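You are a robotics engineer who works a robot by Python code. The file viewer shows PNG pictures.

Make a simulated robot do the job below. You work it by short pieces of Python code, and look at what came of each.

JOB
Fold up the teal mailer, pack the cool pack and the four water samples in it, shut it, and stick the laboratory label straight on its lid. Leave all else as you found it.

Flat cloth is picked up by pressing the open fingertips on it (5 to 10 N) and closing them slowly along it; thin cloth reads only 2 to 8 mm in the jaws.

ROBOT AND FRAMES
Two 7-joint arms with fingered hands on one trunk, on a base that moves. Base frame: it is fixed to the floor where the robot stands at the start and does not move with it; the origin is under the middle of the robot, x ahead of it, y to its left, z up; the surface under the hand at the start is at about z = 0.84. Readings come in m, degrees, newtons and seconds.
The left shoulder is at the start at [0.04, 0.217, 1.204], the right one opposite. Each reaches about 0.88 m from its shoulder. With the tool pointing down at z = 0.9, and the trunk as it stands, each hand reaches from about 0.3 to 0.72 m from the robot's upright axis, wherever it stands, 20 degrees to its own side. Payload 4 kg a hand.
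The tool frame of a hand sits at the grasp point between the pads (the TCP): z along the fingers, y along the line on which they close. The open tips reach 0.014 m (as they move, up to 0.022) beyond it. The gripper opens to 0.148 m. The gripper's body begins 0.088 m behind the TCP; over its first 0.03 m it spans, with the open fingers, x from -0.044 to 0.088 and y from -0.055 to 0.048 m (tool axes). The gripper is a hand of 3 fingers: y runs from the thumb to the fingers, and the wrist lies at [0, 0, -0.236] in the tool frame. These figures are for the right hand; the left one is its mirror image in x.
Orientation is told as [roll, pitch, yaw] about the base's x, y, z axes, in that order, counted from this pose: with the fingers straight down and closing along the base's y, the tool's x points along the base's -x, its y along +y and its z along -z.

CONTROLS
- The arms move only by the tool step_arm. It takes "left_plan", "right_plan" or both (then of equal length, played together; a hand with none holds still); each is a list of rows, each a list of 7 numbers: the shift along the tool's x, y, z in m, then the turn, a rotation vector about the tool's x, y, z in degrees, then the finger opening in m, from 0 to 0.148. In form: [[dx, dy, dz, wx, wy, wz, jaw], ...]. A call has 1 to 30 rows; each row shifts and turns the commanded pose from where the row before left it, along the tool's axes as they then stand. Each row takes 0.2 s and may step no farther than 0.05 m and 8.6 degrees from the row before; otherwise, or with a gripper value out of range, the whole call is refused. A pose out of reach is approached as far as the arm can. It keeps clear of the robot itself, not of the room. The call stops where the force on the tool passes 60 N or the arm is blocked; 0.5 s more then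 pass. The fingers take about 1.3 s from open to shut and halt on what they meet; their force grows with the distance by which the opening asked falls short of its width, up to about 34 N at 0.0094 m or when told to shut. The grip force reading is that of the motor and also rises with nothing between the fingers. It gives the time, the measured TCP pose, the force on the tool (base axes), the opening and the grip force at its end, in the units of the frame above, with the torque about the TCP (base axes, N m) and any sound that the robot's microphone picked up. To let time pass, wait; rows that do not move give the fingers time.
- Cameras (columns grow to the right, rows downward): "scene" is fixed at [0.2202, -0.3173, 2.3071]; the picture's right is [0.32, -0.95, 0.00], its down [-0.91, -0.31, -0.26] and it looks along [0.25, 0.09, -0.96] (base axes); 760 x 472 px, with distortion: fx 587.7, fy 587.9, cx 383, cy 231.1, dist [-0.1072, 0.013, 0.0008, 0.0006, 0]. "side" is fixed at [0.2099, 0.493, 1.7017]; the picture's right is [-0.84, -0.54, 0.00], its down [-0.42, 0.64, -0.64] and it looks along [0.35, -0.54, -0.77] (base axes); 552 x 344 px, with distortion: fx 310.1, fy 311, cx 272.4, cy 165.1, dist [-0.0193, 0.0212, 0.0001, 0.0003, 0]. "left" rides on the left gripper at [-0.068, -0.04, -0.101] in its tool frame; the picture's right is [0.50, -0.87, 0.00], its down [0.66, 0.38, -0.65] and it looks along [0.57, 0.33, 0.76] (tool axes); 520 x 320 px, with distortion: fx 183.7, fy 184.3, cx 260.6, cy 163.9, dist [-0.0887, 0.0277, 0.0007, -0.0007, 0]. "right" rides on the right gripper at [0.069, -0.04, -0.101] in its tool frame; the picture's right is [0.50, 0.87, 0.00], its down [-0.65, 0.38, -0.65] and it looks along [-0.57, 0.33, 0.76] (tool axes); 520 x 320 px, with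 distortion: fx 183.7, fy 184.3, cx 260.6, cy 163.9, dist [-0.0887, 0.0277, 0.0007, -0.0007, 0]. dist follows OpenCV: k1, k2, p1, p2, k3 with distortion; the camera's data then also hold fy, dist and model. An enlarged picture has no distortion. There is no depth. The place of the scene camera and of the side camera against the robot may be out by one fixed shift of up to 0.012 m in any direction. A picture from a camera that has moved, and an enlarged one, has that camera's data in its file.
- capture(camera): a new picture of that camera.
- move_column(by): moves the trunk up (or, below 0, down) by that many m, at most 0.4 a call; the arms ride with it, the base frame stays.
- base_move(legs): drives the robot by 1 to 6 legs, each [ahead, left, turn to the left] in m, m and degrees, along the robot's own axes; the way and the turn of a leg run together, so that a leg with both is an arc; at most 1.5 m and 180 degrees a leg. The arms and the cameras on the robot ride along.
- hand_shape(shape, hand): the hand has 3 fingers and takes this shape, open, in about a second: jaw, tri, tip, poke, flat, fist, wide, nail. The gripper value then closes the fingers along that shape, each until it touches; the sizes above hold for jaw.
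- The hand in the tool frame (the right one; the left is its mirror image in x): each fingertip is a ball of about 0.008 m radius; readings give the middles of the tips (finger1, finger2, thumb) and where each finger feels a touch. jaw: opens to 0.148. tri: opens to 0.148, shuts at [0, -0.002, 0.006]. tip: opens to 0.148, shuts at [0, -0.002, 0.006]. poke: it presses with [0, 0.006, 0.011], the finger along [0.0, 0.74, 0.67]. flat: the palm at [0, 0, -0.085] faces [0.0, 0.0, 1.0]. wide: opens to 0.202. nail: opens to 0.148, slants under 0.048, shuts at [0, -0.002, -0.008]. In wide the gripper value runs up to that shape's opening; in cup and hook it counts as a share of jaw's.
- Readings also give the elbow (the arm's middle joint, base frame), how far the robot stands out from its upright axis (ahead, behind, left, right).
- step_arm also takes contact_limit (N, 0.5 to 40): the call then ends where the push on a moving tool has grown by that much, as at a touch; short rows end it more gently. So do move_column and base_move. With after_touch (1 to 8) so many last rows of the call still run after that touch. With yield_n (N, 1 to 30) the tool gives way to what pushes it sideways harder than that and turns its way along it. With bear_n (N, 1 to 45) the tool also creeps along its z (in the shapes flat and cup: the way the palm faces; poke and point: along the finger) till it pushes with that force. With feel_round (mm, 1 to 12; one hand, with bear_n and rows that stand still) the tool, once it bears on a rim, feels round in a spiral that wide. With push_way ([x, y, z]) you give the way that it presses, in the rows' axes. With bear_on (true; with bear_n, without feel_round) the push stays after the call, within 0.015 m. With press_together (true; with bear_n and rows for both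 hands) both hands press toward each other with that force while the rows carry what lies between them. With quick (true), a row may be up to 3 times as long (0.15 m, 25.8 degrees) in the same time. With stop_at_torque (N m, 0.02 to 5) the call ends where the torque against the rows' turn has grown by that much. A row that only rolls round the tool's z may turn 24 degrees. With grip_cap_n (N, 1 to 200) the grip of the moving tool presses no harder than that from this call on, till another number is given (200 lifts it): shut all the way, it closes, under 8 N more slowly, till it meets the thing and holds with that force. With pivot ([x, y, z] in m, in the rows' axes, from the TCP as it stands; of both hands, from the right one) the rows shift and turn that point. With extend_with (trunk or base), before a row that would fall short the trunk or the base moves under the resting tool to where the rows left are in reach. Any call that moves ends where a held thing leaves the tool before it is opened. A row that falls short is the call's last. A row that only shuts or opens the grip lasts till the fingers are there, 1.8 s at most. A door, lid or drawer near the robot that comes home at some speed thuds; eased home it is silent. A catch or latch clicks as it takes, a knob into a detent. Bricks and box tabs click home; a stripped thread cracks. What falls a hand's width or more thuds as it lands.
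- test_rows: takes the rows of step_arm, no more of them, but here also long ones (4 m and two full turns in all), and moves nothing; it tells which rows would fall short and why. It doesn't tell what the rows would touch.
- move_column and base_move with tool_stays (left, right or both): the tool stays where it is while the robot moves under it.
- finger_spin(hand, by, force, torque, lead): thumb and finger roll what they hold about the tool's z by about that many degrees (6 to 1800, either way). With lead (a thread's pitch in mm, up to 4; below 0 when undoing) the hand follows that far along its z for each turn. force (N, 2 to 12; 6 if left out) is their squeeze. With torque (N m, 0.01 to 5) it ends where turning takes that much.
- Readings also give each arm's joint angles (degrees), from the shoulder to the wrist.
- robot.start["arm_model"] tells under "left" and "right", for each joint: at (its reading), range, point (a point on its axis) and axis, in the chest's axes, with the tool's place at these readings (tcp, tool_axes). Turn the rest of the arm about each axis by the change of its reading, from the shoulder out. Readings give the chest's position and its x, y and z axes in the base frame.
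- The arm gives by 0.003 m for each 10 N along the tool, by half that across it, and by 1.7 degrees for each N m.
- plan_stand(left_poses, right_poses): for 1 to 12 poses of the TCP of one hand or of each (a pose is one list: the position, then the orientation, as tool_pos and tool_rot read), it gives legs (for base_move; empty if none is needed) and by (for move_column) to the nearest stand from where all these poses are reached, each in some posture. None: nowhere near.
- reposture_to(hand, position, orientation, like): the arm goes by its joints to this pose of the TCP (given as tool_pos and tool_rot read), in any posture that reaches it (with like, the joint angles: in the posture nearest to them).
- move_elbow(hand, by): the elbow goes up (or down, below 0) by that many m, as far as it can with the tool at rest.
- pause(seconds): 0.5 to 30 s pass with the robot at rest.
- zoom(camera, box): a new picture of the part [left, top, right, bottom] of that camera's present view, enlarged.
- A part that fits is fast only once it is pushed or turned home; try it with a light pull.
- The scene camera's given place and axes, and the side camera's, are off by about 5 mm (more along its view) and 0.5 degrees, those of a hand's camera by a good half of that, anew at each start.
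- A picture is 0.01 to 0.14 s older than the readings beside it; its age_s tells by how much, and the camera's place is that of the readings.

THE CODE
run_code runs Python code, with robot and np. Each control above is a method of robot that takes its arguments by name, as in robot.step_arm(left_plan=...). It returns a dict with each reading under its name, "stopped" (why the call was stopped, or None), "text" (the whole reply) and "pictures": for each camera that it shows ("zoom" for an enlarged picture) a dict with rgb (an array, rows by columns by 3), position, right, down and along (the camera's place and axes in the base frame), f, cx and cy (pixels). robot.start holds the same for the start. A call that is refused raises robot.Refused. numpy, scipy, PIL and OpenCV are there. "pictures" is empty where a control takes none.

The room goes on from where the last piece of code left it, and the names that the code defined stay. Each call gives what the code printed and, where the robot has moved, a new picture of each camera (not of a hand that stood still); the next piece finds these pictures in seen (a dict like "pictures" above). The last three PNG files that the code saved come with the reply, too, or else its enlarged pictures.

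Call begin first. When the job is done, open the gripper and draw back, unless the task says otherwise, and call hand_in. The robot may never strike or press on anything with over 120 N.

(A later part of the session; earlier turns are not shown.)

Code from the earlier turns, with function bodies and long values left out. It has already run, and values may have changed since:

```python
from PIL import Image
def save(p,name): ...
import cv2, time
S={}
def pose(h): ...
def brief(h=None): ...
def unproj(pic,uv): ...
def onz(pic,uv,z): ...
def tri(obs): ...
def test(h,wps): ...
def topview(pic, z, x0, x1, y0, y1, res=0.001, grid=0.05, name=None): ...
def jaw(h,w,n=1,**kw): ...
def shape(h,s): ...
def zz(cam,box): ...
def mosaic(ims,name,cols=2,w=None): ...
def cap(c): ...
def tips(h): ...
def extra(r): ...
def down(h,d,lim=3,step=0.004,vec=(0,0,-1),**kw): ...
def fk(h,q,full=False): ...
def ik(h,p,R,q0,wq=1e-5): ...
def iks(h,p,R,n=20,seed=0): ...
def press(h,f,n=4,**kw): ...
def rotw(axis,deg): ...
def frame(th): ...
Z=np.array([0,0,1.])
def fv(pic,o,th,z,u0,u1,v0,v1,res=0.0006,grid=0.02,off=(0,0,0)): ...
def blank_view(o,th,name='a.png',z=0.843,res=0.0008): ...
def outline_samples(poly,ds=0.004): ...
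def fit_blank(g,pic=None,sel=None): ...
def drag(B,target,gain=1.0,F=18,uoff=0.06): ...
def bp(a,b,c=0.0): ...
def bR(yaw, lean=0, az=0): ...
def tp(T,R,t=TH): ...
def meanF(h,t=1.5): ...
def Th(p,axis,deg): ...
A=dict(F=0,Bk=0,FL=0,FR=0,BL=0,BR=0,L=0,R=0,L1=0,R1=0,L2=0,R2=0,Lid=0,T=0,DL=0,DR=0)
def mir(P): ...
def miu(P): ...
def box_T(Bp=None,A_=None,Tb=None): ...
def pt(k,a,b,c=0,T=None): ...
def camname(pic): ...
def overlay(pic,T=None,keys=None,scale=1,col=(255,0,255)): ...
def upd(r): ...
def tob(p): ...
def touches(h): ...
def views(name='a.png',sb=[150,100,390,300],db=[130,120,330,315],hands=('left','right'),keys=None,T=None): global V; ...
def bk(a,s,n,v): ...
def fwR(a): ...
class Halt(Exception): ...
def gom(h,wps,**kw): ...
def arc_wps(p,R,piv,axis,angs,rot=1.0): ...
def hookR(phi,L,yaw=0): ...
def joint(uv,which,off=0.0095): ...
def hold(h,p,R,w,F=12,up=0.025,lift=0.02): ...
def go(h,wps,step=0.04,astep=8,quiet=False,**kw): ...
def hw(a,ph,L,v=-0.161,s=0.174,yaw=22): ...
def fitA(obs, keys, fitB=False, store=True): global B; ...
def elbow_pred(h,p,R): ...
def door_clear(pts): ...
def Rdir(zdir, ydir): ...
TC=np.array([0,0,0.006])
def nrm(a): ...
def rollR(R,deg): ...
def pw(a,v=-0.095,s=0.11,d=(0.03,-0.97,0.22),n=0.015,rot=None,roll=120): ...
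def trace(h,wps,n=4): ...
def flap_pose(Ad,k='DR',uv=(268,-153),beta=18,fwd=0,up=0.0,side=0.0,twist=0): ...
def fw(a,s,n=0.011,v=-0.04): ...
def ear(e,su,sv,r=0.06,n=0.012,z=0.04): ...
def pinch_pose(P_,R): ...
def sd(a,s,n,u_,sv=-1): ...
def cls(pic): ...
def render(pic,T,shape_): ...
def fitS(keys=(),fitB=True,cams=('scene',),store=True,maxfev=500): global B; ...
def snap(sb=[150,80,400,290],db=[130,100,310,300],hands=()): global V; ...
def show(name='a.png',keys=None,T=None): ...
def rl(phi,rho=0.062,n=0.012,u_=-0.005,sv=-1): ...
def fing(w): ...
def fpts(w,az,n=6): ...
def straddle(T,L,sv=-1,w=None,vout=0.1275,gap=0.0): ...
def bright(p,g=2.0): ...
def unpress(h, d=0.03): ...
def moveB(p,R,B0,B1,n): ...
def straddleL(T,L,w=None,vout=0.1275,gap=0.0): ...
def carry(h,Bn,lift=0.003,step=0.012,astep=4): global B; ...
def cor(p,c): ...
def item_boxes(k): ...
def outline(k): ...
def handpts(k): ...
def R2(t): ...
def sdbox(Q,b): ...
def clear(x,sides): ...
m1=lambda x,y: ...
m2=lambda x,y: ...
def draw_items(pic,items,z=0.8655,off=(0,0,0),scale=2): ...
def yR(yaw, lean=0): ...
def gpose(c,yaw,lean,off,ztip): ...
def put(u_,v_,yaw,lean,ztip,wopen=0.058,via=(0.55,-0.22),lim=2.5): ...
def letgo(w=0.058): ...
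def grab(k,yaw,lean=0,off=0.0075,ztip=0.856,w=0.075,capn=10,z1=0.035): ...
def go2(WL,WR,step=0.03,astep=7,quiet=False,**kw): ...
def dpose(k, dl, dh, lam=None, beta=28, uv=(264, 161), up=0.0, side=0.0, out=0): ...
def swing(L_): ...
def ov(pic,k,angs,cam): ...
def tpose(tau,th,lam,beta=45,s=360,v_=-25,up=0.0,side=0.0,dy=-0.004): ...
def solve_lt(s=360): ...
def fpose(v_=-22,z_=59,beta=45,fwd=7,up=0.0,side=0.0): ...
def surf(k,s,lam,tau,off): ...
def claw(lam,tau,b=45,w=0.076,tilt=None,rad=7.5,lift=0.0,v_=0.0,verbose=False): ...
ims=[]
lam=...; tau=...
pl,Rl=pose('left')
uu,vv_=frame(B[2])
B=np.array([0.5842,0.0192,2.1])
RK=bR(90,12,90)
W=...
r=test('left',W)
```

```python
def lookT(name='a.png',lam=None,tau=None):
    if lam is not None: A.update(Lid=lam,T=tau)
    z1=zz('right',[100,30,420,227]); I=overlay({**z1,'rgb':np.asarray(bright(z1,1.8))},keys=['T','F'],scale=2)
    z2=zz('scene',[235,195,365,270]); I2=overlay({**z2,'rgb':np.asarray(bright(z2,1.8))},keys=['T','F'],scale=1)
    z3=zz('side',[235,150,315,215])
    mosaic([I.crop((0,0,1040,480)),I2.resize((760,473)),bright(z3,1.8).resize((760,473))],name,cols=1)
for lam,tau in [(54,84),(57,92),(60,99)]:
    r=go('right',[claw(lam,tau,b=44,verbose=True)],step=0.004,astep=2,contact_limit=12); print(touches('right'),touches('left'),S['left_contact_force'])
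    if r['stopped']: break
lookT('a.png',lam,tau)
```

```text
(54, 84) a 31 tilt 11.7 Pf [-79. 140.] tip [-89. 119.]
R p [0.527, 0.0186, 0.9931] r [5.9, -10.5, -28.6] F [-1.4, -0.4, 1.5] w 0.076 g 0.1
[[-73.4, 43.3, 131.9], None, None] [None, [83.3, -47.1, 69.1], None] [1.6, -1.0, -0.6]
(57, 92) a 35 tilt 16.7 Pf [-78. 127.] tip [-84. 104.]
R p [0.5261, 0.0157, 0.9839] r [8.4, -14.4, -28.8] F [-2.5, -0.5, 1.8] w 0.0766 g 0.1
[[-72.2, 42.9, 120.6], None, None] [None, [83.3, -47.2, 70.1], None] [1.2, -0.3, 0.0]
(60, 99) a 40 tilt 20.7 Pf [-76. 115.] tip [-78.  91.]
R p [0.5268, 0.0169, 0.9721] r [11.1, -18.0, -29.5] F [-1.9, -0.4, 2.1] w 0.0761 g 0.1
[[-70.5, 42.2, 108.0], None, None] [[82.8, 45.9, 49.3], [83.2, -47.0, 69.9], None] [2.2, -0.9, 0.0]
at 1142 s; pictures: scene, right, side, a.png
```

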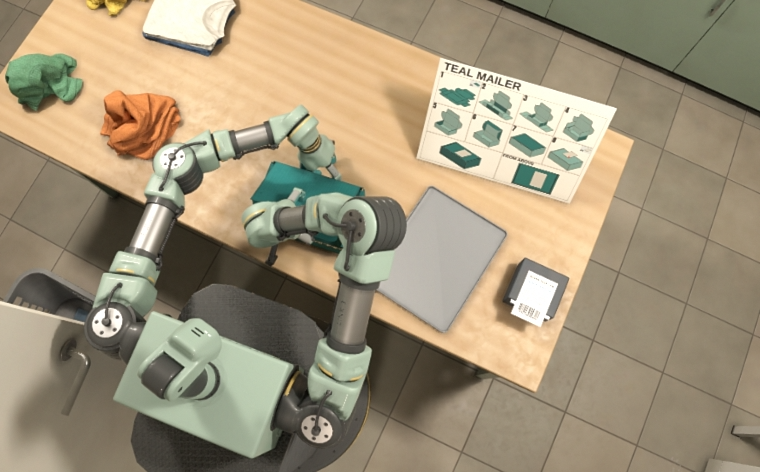

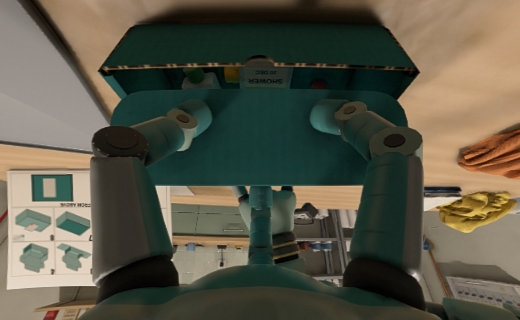

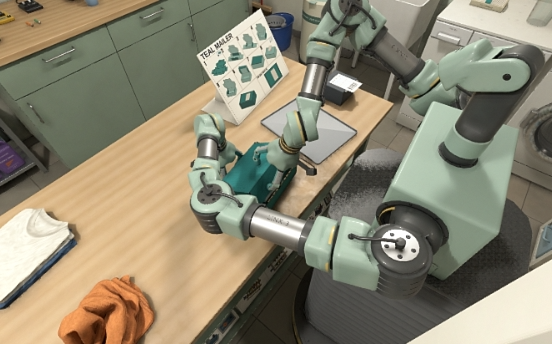

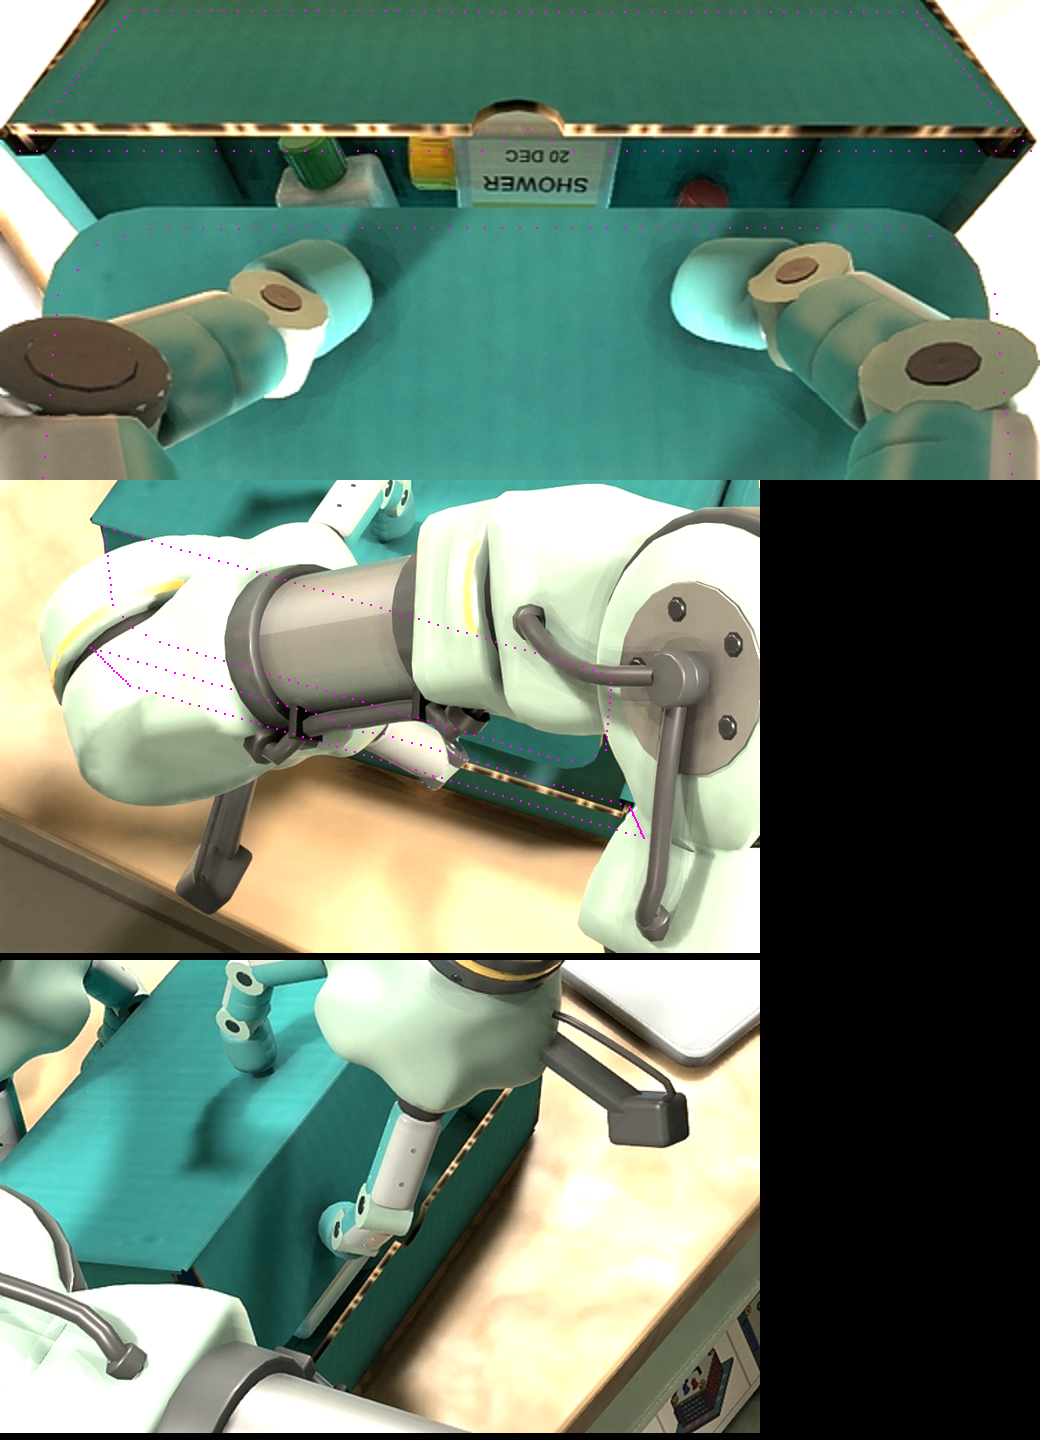

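```python
def edge_rel(ytip,ywall,ycrease=None):
    z1=zz('right',[100,30,420,227])
    c=tob(np.array(z1['position'])); uu,vv_=frame(B[2])
    def ray(y): d=unproj(z1,(210,y))[0]; return np.array([d@uu,d[2]])
    dw=ray(ywall); uw=c[0]+dw[0]*(73-c[2])/dw[1]; print('cam',c,'wall inner top u',round(uw,1))
    d=ray(ytip)
    for z_ in (92,88,84,80,76,72): print(z_,round(c[0]+d[0]*(z_-c[2])/d[1],1),end=' | ')
    print()
edge_rel(104,68.5)
print(tob(tips('right')))
z3=zz('side',[255,185,295,215]); save({'rgb':np.asarray(bright(z3,2.2))},'a.png')
```

```text
cam [-166.3   -2.7  194.5] wall inner top u -86.5
92 -82.5 | 88 -79.2 | 84 -76.0 | 80 -72.7 | 76 -69.4 | 72 -66.1 | 
[[-76.4  39.7 115.2]
 [-11.9   0.9 140.4]
 [-77.2 -40.1 115.1]]
at 1142 s; pictures: a.png
```

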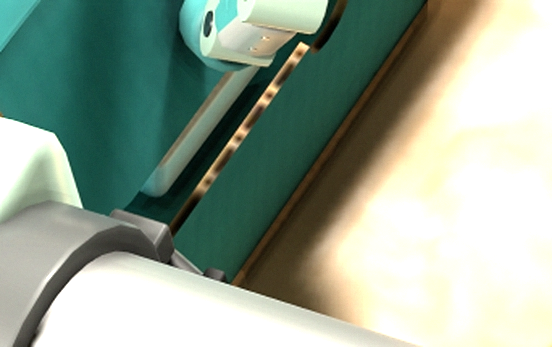

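```python
for lam,tau in [(63,100),(66,100),(68.5,99.5)]:
    r=go('right',[claw(lam,tau,b=43,verbose=True)],step=0.003,astep=2,contact_limit=7); print(touches('right'),touches('left'),S['left_contact_force'])
    if r['stopped']: break
lookT('a.png',lam,tau)
```

```text
(63, 100) a 42 tilt 22.3 Pf [-78. 108.] tip [-78.  82.]
R p [0.5247, 0.0174, 0.9646] r [11.4, -19.1, -30.1] F [-2.4, -0.4, 1.9] w 0.076 g 0.1
[[-72.0, 44.2, 100.3], None, None] [None, [84.1, -46.4, 69.7], None] [1.7, -0.9, -1.1]
(66, 100) a 42 tilt 25.3 Pf [-79.  99.] tip [-78.  74.]
R p [0.525, 0.0158, 0.9586] r [13.3, -21.6, -30.3] F [-2.1, -0.5, 1.4] w 0.0761 g 0.0
[[-70.0, 41.5, 93.6], None, None] [None, [83.1, -47.9, 70.2], None] [1.5, -0.1, -0.1]
(68.5, 99.5) a 41 tilt 27.9 Pf [-81.  92.] tip [-79.  67.]
R p [0.5208, 0.0183, 0.9519] r [14.9, -24.0, -31.1] F [-1.6, -0.7, 1.0] w 0.0765 g 0.0
[[-73.4, 43.9, 86.0], None, None] [None, [82.4, -46.8, 69.8], None] [1.4, -0.6, -0.6]
at 1146 s; pictures: scene, right, side, a.png
```

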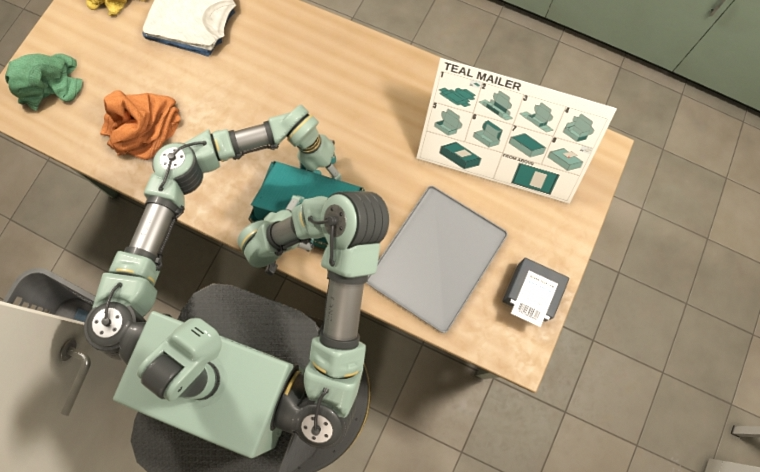

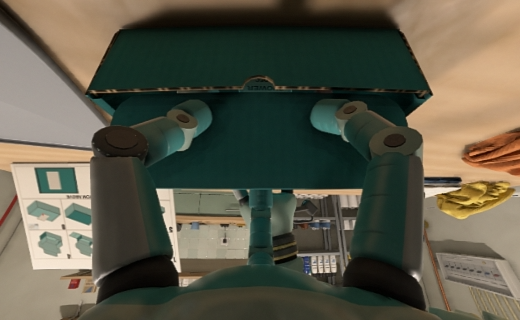

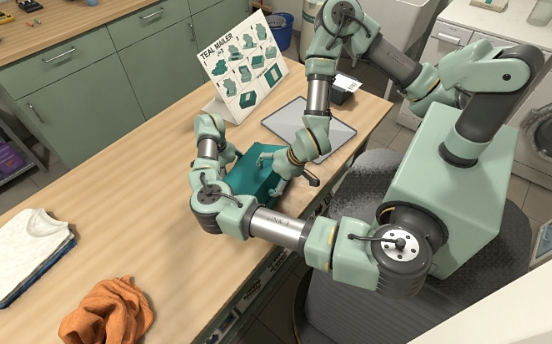

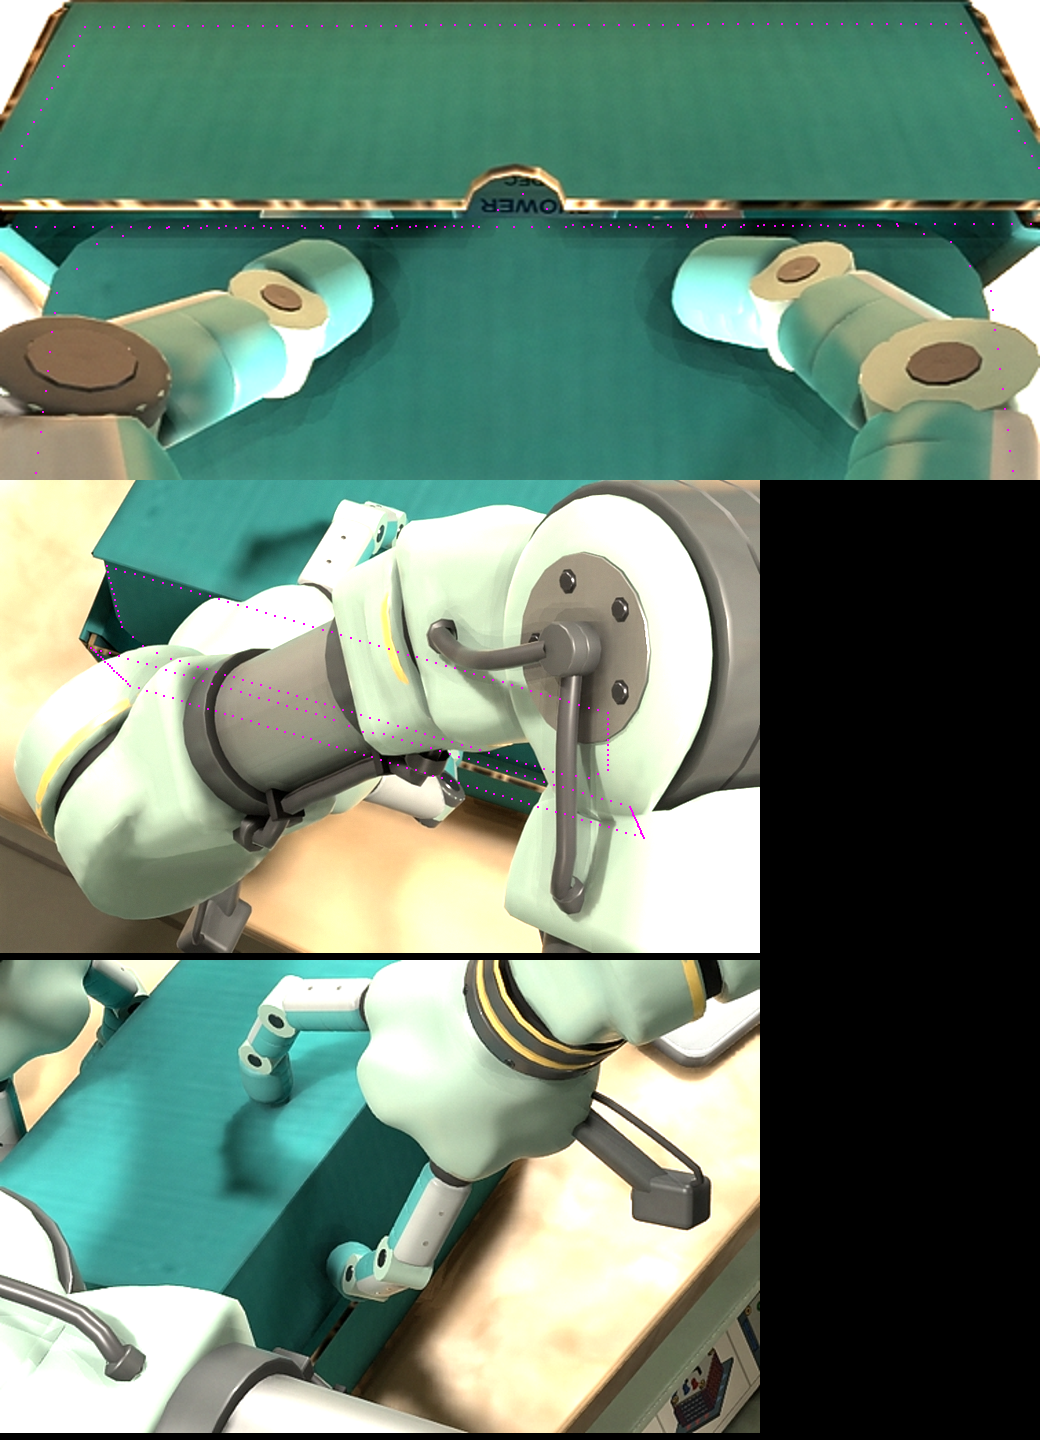

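```python
def rear(lam,t,s=110,w=0.076,rad=7.5):
    r_=w/2*1000+8; Pt=surf('Lid',152+s,lam,90,rad); c=Pt-r_*np.array([np.cos(np.radians(t)),np.sin(np.radians(t))])
    R_=bR(-30,t,180); return (bp(c[0]/1000,0,c[1]/1000)-R_@TC,R_,w)
for lam,t in [(71,24),(74,17),(78,10),(82,4),(86,-1),(89,-4)]:
    r=go('right',[rear(lam,t,s=112)],step=0.003,astep=3,contact_limit=9); print(lam,touches('right'),S['left_contact_force'],r.get('heard'))
    if r['stopped']: break
lookT('a.png',lam,90)
```

```text
R p [0.5189, 0.018, 0.9488] r [12.6, -21.0, -30.3] F [-2.7, 0.1, 3.6] w 0.0765 g 0.1
71 [[-78.0, 44.0, 81.8], [-23.6, 1.5, 114.0], None] [2.4, 0.4, -0.1] None
R p [0.5184, 0.0159, 0.9508] r [8.8, -15.0, -28.9] F [0.6, 0.9, 3.3] w 0.0764 g 0.2
74 [None, [-18.0, -0.7, 108.8], None] [1.0, -0.5, -0.4] None
R p [0.5127, 0.0157, 0.9463] r [5.0, -8.4, -28.8] F [1.8, 0.1, 2.7] w 0.0764 g 0.1
78 [None, [-21.7, -0.9, 96.7], None] [0.1, -0.4, 0.4] None
R p [0.5083, 0.0164, 0.9457] r [2.0, -3.3, -27.8] F [1.2, -0.9, 1.7] w 0.0753 g 0.0
82 [None, [-30.6, 1.4, 90.5], None] [-1.2, 0.0, 0.3] None
R p [0.5093, 0.0156, 0.9397] r [-0.5, 1.0, -27.7] F [-0.4, -0.6, 2.1] w 0.0754 g 0.2
86 [None, [-29.8, -1.7, 81.1], None] [-0.9, 0.8, 0.4] None
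R p [0.5076, 0.018, 0.9391] r [-2.2, 3.3, -28.3] F [-0.2, 0.0, 1.6] w 0.0762 g 0.2
89 [None, [-31.2, 1.7, 77.5], None] [-0.5, 0.4, 1.0] None
at 1152 s; pictures: scene, right, side, a.png
```

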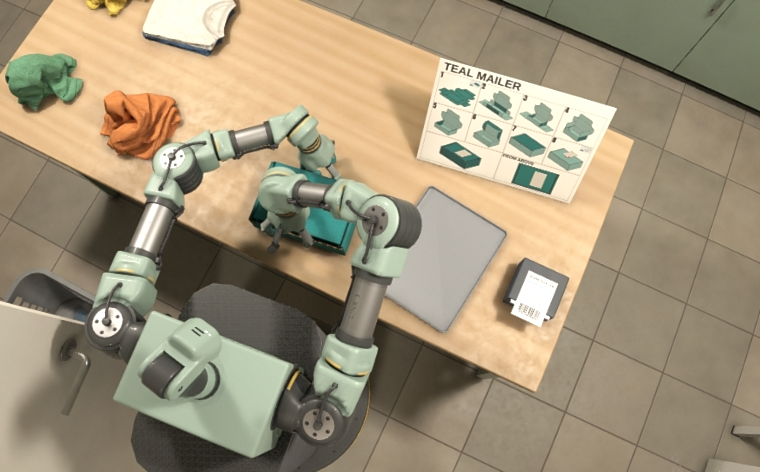

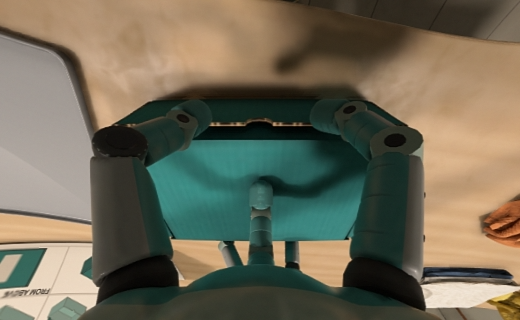

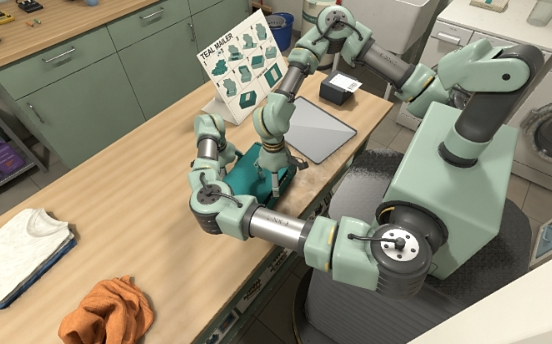

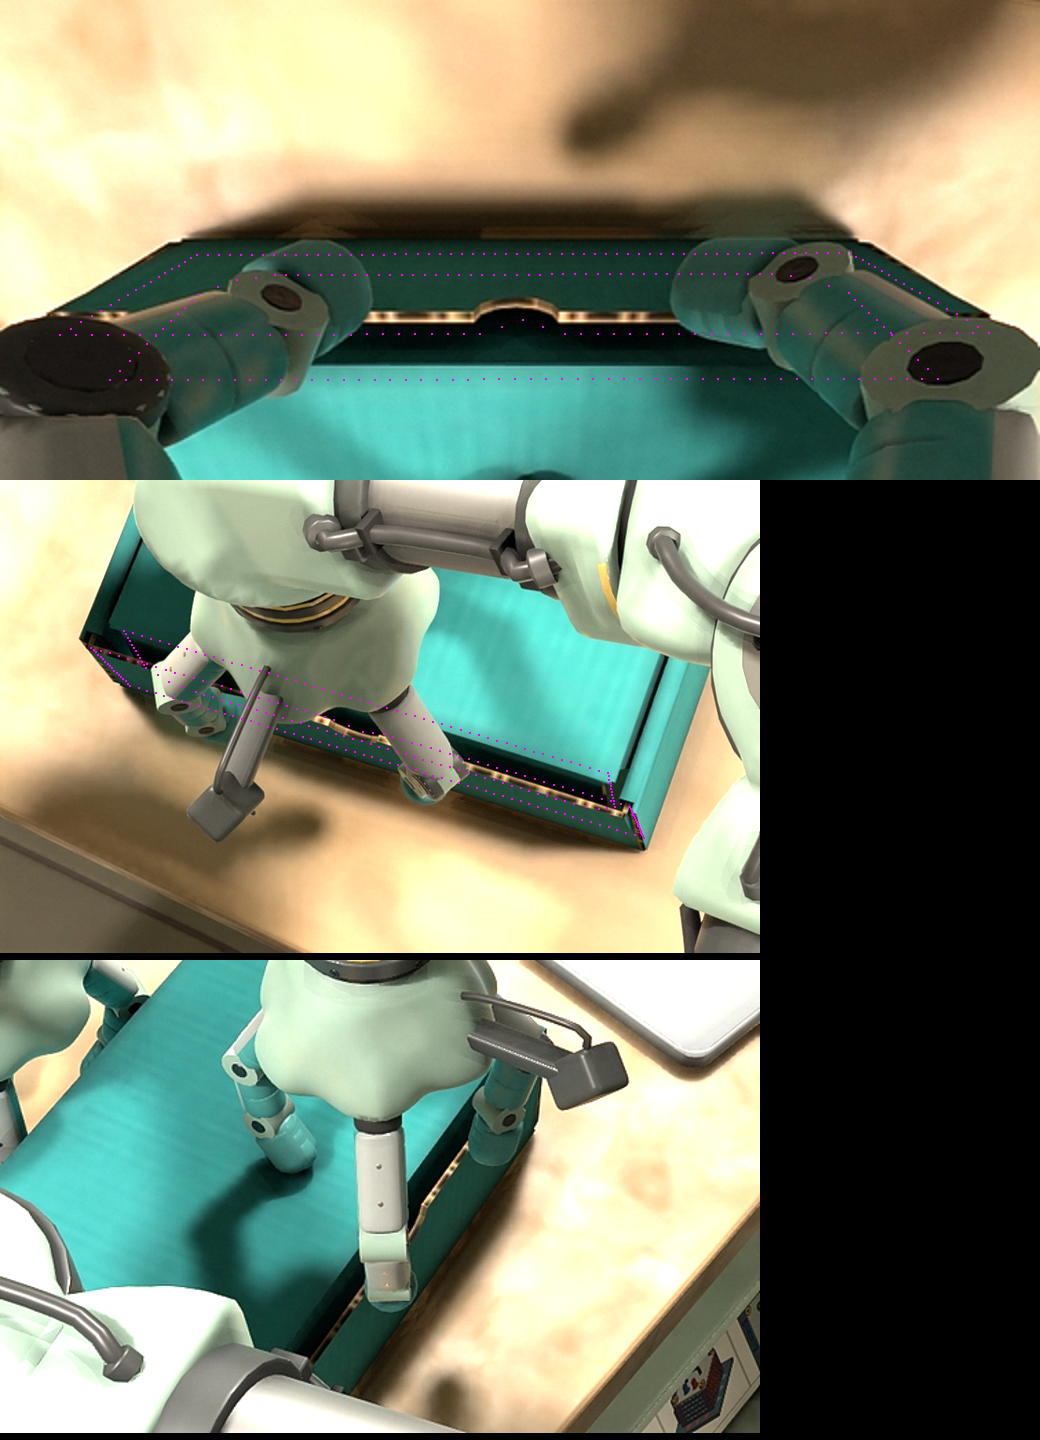

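```python
pa,Ra=pose('right')
r=go('right',[(pa-Z*0.010,bR(-30,-8,180))],step=0.0015,contact_limit=5); print(touches('right'),tob(tips('right')),r.get('heard'))
r=upd(robot.pause(seconds=3)); print(S['right_contact_force'],touches('right'))
pa,Ra=pose('right')
for d in (0.003,0.006,0.010,0.016):
    r=go('right',[(pa+Z*d,Ra)],step=0.002,quiet=True); print(d,S['right_contact_force'],touches('right'),tob(tips('right'))[1])
gom('right',[(pa+Z*0.05,Ra)],step=0.01)
lookT('a.png',90,88)
```

```text
STOPPED: stopped in row 7 (right hand): the force on the tool changed by as much as was asked; the commanded pose now lies on the row's line, as far along as the tool got
R p [0.5092, 0.0187, 0.933] r [-3.2, 6.1, -28.2] F [-0.3, -0.6, 1.7] w 0.0763 g 0.1
[None, [-30.2, 1.6, 69.1], None] [[-97.9  42.2  87.7]
 [-29.2   2.5  78.9]
 [-99.1 -37.5  86.9]] None
[-0.2, 0.1, 1.3] [None, [-31.5, -2.8, 68.1], None]
0.003 [-0.3, 0.5, 0.6] [] [-28.6   1.4  81.6]
0.006 [0.0, 0.2, -1.2] [] [-31.3  -1.6  85.6]
0.01 [0.0, -0.2, -0.4] [] [-29.4   1.9  88.5]
0.016 [-0.4, 0.1, 0.8] [] [-30.    0.2  95. ]
R p [0.509, 0.0166, 0.9794] r [-3.6, 6.6, -28.4] F [0.4, 0.3, 0.1] w 0.0763 g 0.0
at 1162 s; pictures: scene, right, side, a.png
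```

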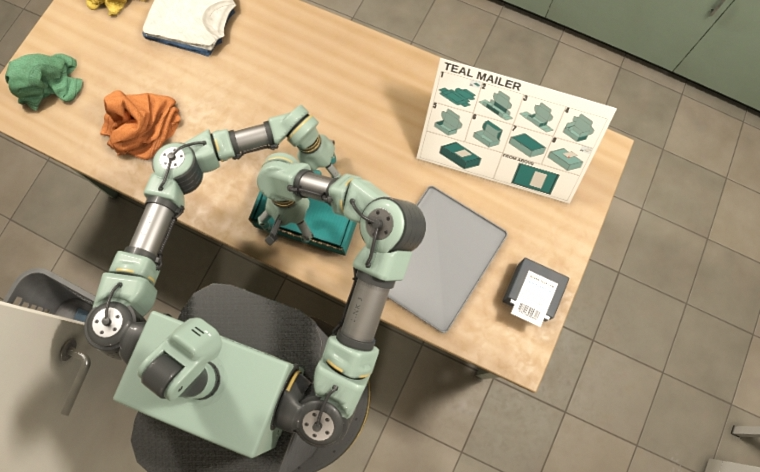

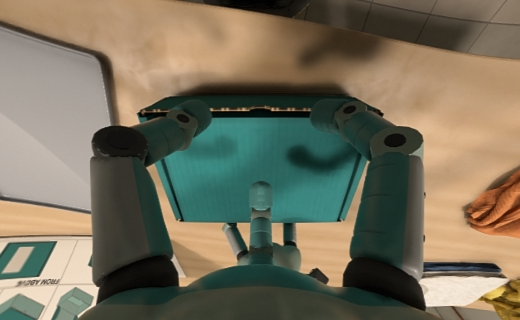

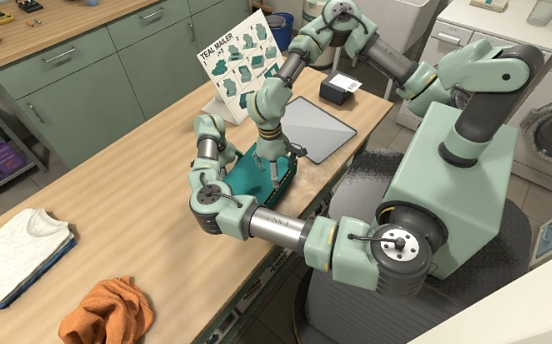

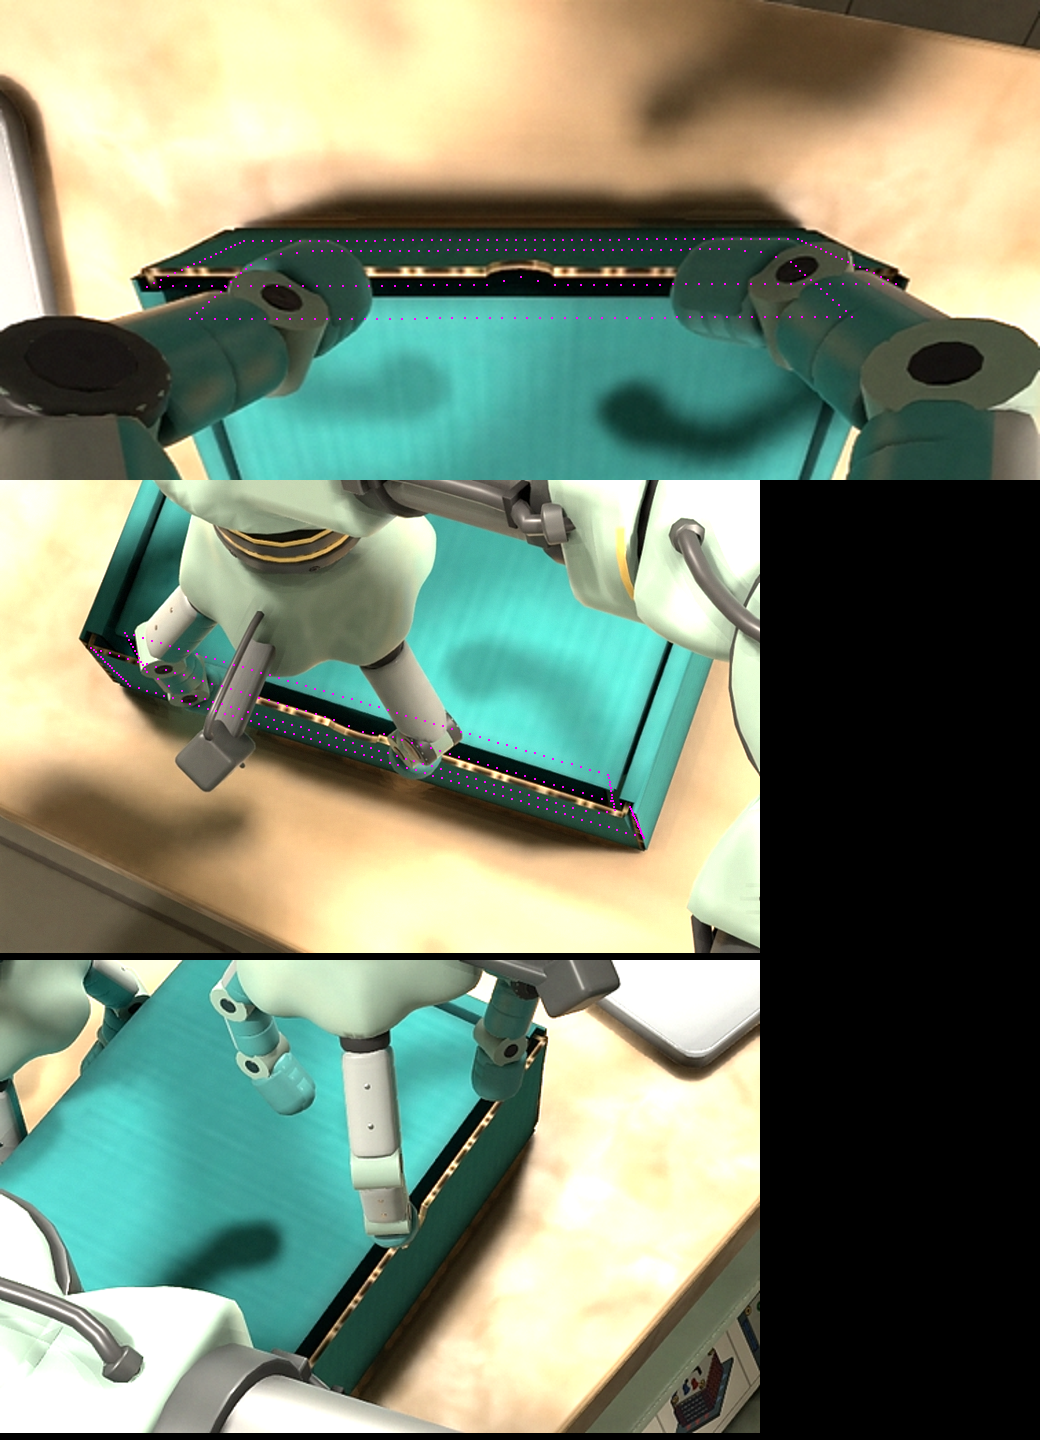

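```python
print(pose('left'), pose('right'))
print(B)
```

```text
(array([0.703 , 0.0137, 0.8626]), array([[ 0.04265031, -0.99906266,  0.00739975],
       [-0.9768526 , -0.04325382, -0.20949486],
       [ 0.20961856,  0.00170655, -0.97778175]])) (array([0.509 , 0.0166, 0.9794]), array([[-8.73818936e-01,  4.68337282e-01, -1.30769485e-01],
       [ 4.72472136e-01,  8.81345350e-01, -6.74572220e-04],
       [ 1.14937150e-01, -6.23743920e-02, -9.91412571e-01]]))
[0.5842 0.0192 2.1   ]
at 1162 s; pictures: none, as the robot has not moved
```

```python
pL,RL=pose('left')
print(tob(pL))
r=gom('left',[(bp(0.135,-0.011,0.019),RL,0.04,2)],step=0.008)
for q in [bp(0.135,-0.011,0.09),bp(0.13,0.17,0.11),bp(0.03,0.25,0.14)]:
    print(q, door_clear(elbow_pred('left',q,RL)[0]))
r=gom('left',[(bp(0.137,-0.011,0.10),RL,0.04,2)],step=0.02)
r=gom('left',[(bp(0.13,0.17,0.12),RL,0.04,2),(bp(0.03,0.25,0.14),RL,0.04,2)],step=0.03)
brief('left'); print(S.get('left_elbow'))
pR,RR=pose('right')
r=gom('right',[(pR+np.array([0,0,0.05]),RR,0.076,2),(np.array([0.47,-0.28,1.06]),RR,0.076,2)],step=0.04)
brief('right')
```

```text
[118.5  -9.8  19.6]
L p [0.719, 0.0132, 0.8616] r [0.2, 12.1, 92.5] F [-0.7, 0.1, -0.3] w 0.0384 g 0.0
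[0.71951241 0.01315429 0.933     ] 0.17170821213927587
[0.70788326 0.19384951 0.953     ] 0.15683241439817736
[0.60501892 0.27013141 0.983     ] 0.12199634210804691
L p [0.7209, 0.0136, 0.9428] r [0.1, 12.1, 92.5] F [-0.1, 0.5, 0.2] w 0.0384 g 0.1
L p [0.6066, 0.2694, 0.9838] r [0.1, 12.2, 92.5] F [0.1, 0.0, -0.7] w 0.0384 g 0.1
L p [0.6066, 0.2694, 0.9838] r [0.1, 12.2, 92.5] F [0.1, 0.0, -0.7] w 0.0384 g 0.1
[0.3816, 0.4873, 1.1985]
R p [0.4714, -0.2817, 1.0605] r [-3.6, 6.4, -28.2] F [-0.2, 0.3, 0.0] w 0.0763 g 0.0
R p [0.4714, -0.2817, 1.0605] r [-3.6, 6.4, -28.2] F [-0.2, 0.3, 0.0] w 0.0763 g 0.0
at 1171 s; pictures: scene, right, left, side
```

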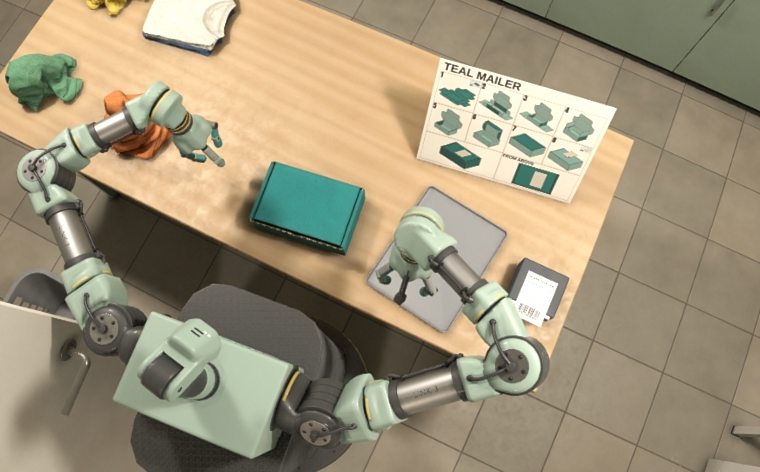

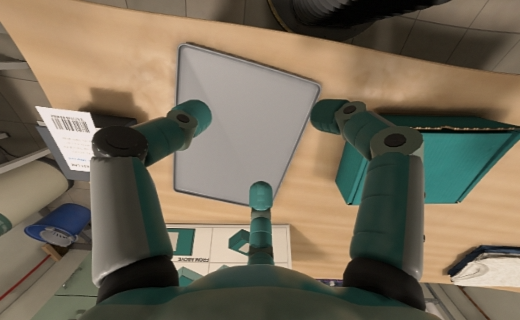

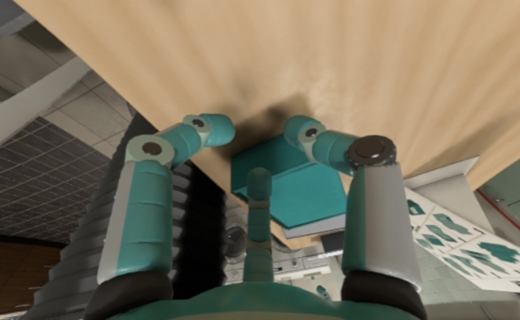

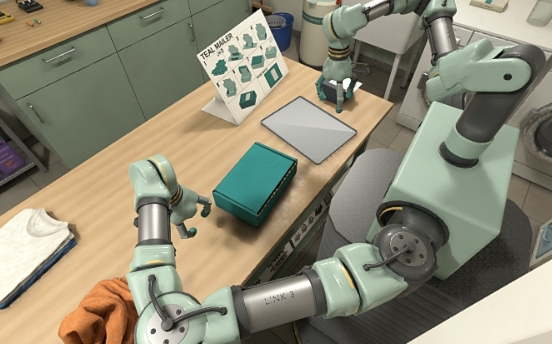

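```python
P1=zz('scene',[240,150,380,265]); P2=zz('scene',[490,245,590,335]); P3=zz('scene',[410,50,630,210]); P4=zz('side',[200,130,310,240]); P5=zz('side',[305,60,385,120])
P6=zz('right',[20,90,130,200])
for n,p in [('a',P1),('b',P2),('c',P3),('d',P4),('e',P5),('f',P6)]:
    print(n,p['rgb'].shape)
Image.fromarray(P1['rgb']).save('a.png');Image.fromarray(P2['rgb']).save('b.png');Image.fromarray(P3['rgb']).save('c.png')
```

```text
a (473, 760, 3)
b (473, 760, 3)
c (473, 760, 3)
d (347, 552, 3)
e (347, 552, 3)
f (321, 520, 3)
at 1171 s; pictures: a.png, b.png, c.png
```

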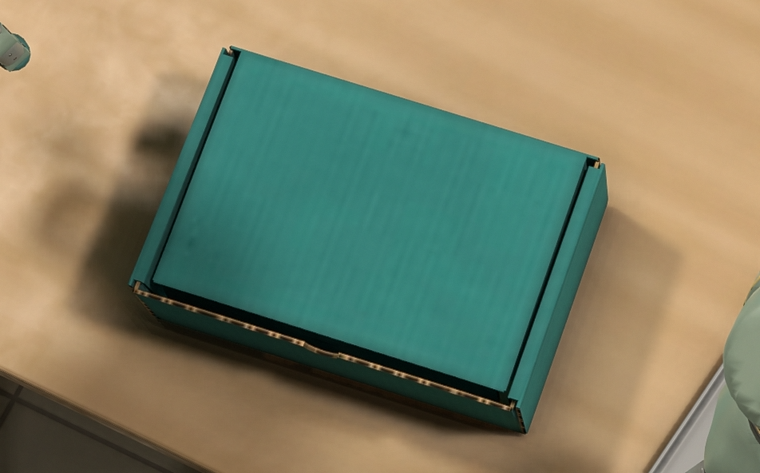

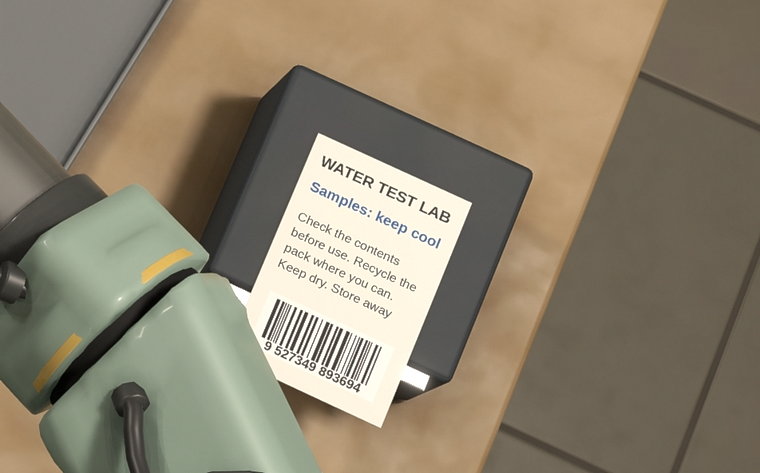

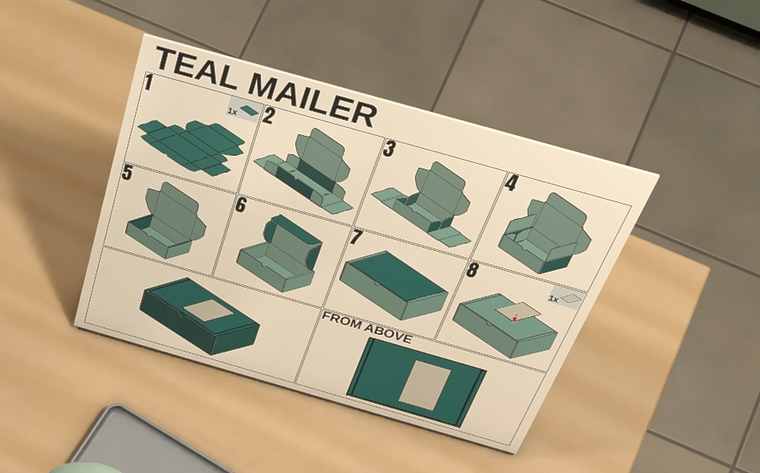

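```python
P7=zz('scene',[495,150,580,203])
save(P7,'a.png')
mosaic([P4,P5,P6],'b.png',cols=2)
P8=zz('scene',[425,130,500,177]); save(P8,'c.png')
```

```text
at 1171 s; pictures: a.png, b.png, c.png
```

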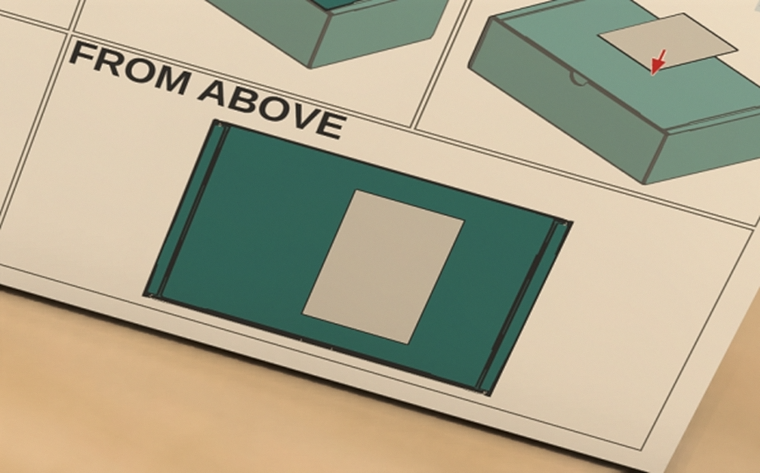

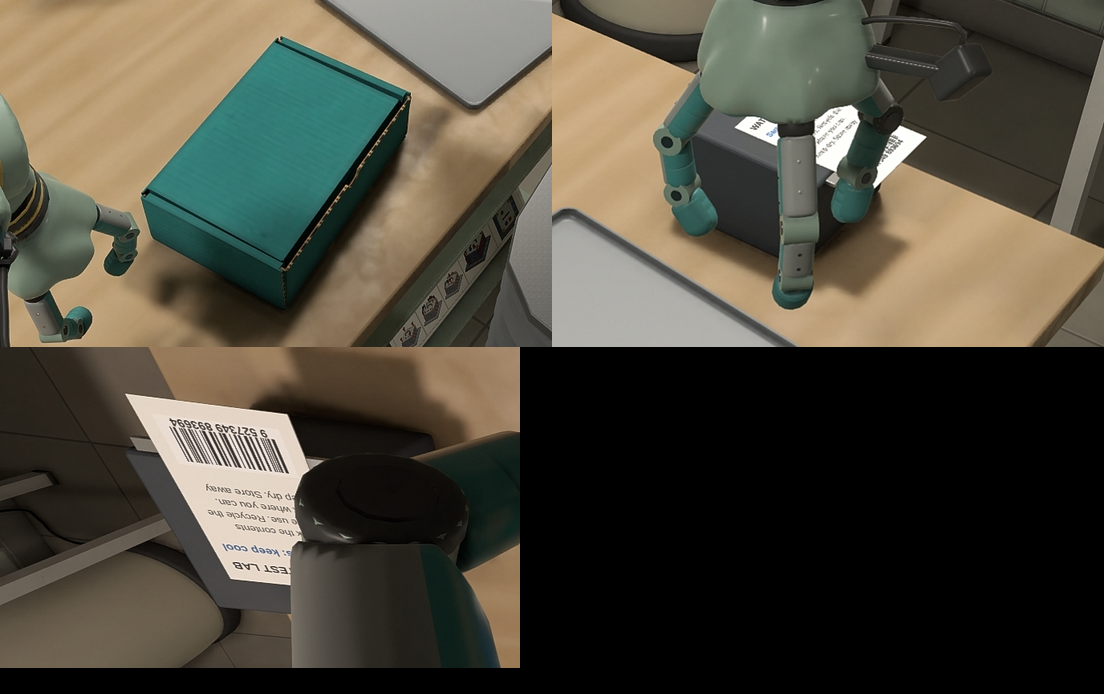

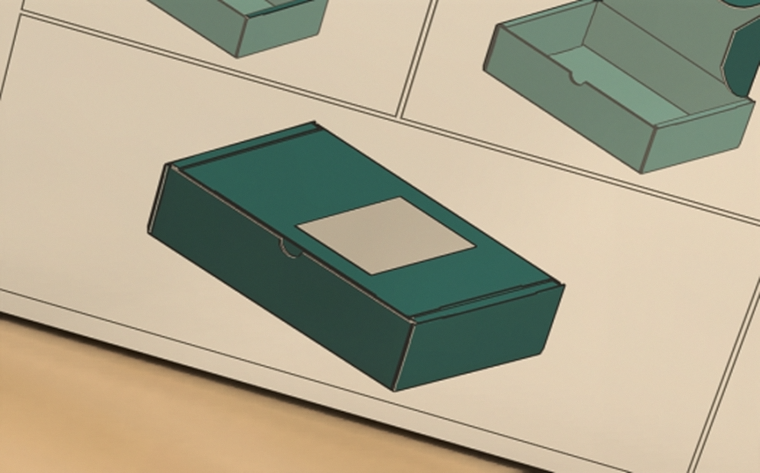

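```python
src=np.float32([[215,120],[573,222],[489,396],[143,295]])
dst=np.float32([[82,125],[82,-125],[-82,-125],[-82,125]])
Hm=cv2.getPerspectiveTransform(src,dst)
lab=cv2.perspectiveTransform(np.float32([[[356,189],[464,220],[409,345],[302,314]]]),Hm)[0]
print(lab, lab.mean(0))
I=fv(cor(P1,'scene'),B[:2],B[2],0.917,-0.11,0.11,-0.15,0.15,res=0.0003,grid=0.02)
I.save('a.png')
# dispenser label corners
Pd=cor(P2,'scene')
for z in (0.90,0.92,0.94):
    q=onz(Pd,np.array([[318,133],[472,202],[382,428]],float),z); print(z,q.round(4), np.linalg.norm(q[0]-q[1]),np.linalg.norm(q[1]-q[2]))
print(tri([(Pd,np.array([[382,428.]])),(P6,np.array([[126,394-347.]]))]))
print(tri([(Pd,np.array([[472,202.]])),(P6,np.array([[230,579-347.]]))]))
print(tri([(Pd,np.array([[382,428.]])),(cor(P5,'side'),np.array([[926-552,134.]]))]))
print(tri([(Pd,np.array([[318,133.]])),(cor(P5,'side'),np.array([[735-552,127.]]))]))
```

```text
[[ 58.58162   17.86632 ]
 [ 58.485268 -57.80994 ]
 [-58.457447 -59.63344 ]
 [-58.567535  17.111403]] [ 1.0476112e-02 -2.0616413e+01]
0.9 [[ 0.6041 -0.5531  0.9   ]
 [ 0.5957 -0.63    0.9   ]
 [ 0.48   -0.6171  0.9   ]] 0.0774462702422556 0.11633472313423693
0.92 [[ 0.5986 -0.5496  0.92  ]
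 [ 0.5903 -0.6254  0.92  ]
 [ 0.4763 -0.6127  0.92  ]] 0.07634547754461851 0.11468118432200972
0.94 [[ 0.5932 -0.546   0.94  ]
 [ 0.585  -0.6208  0.94  ]
 [ 0.4727 -0.6083  0.94  ]] 0.0752446848469814 0.11302764550978267
(array([ 0.48260745, -0.61484842,  0.90873143]), [0.004139736779821708, 0.00413973677982181])
(array([ 0.59640957, -0.62608314,  0.91099132]), [0.003909732921561235, 0.003909732921561049])
(array([ 0.47897674, -0.60929506,  0.93299275]), [0.004996941390094163, 0.004996941390094314])
(array([ 0.60039284, -0.54724751,  0.92941654]), [0.0042519119042757235, 0.004251911904275549])
at 1171 s; pictures: a.png
```

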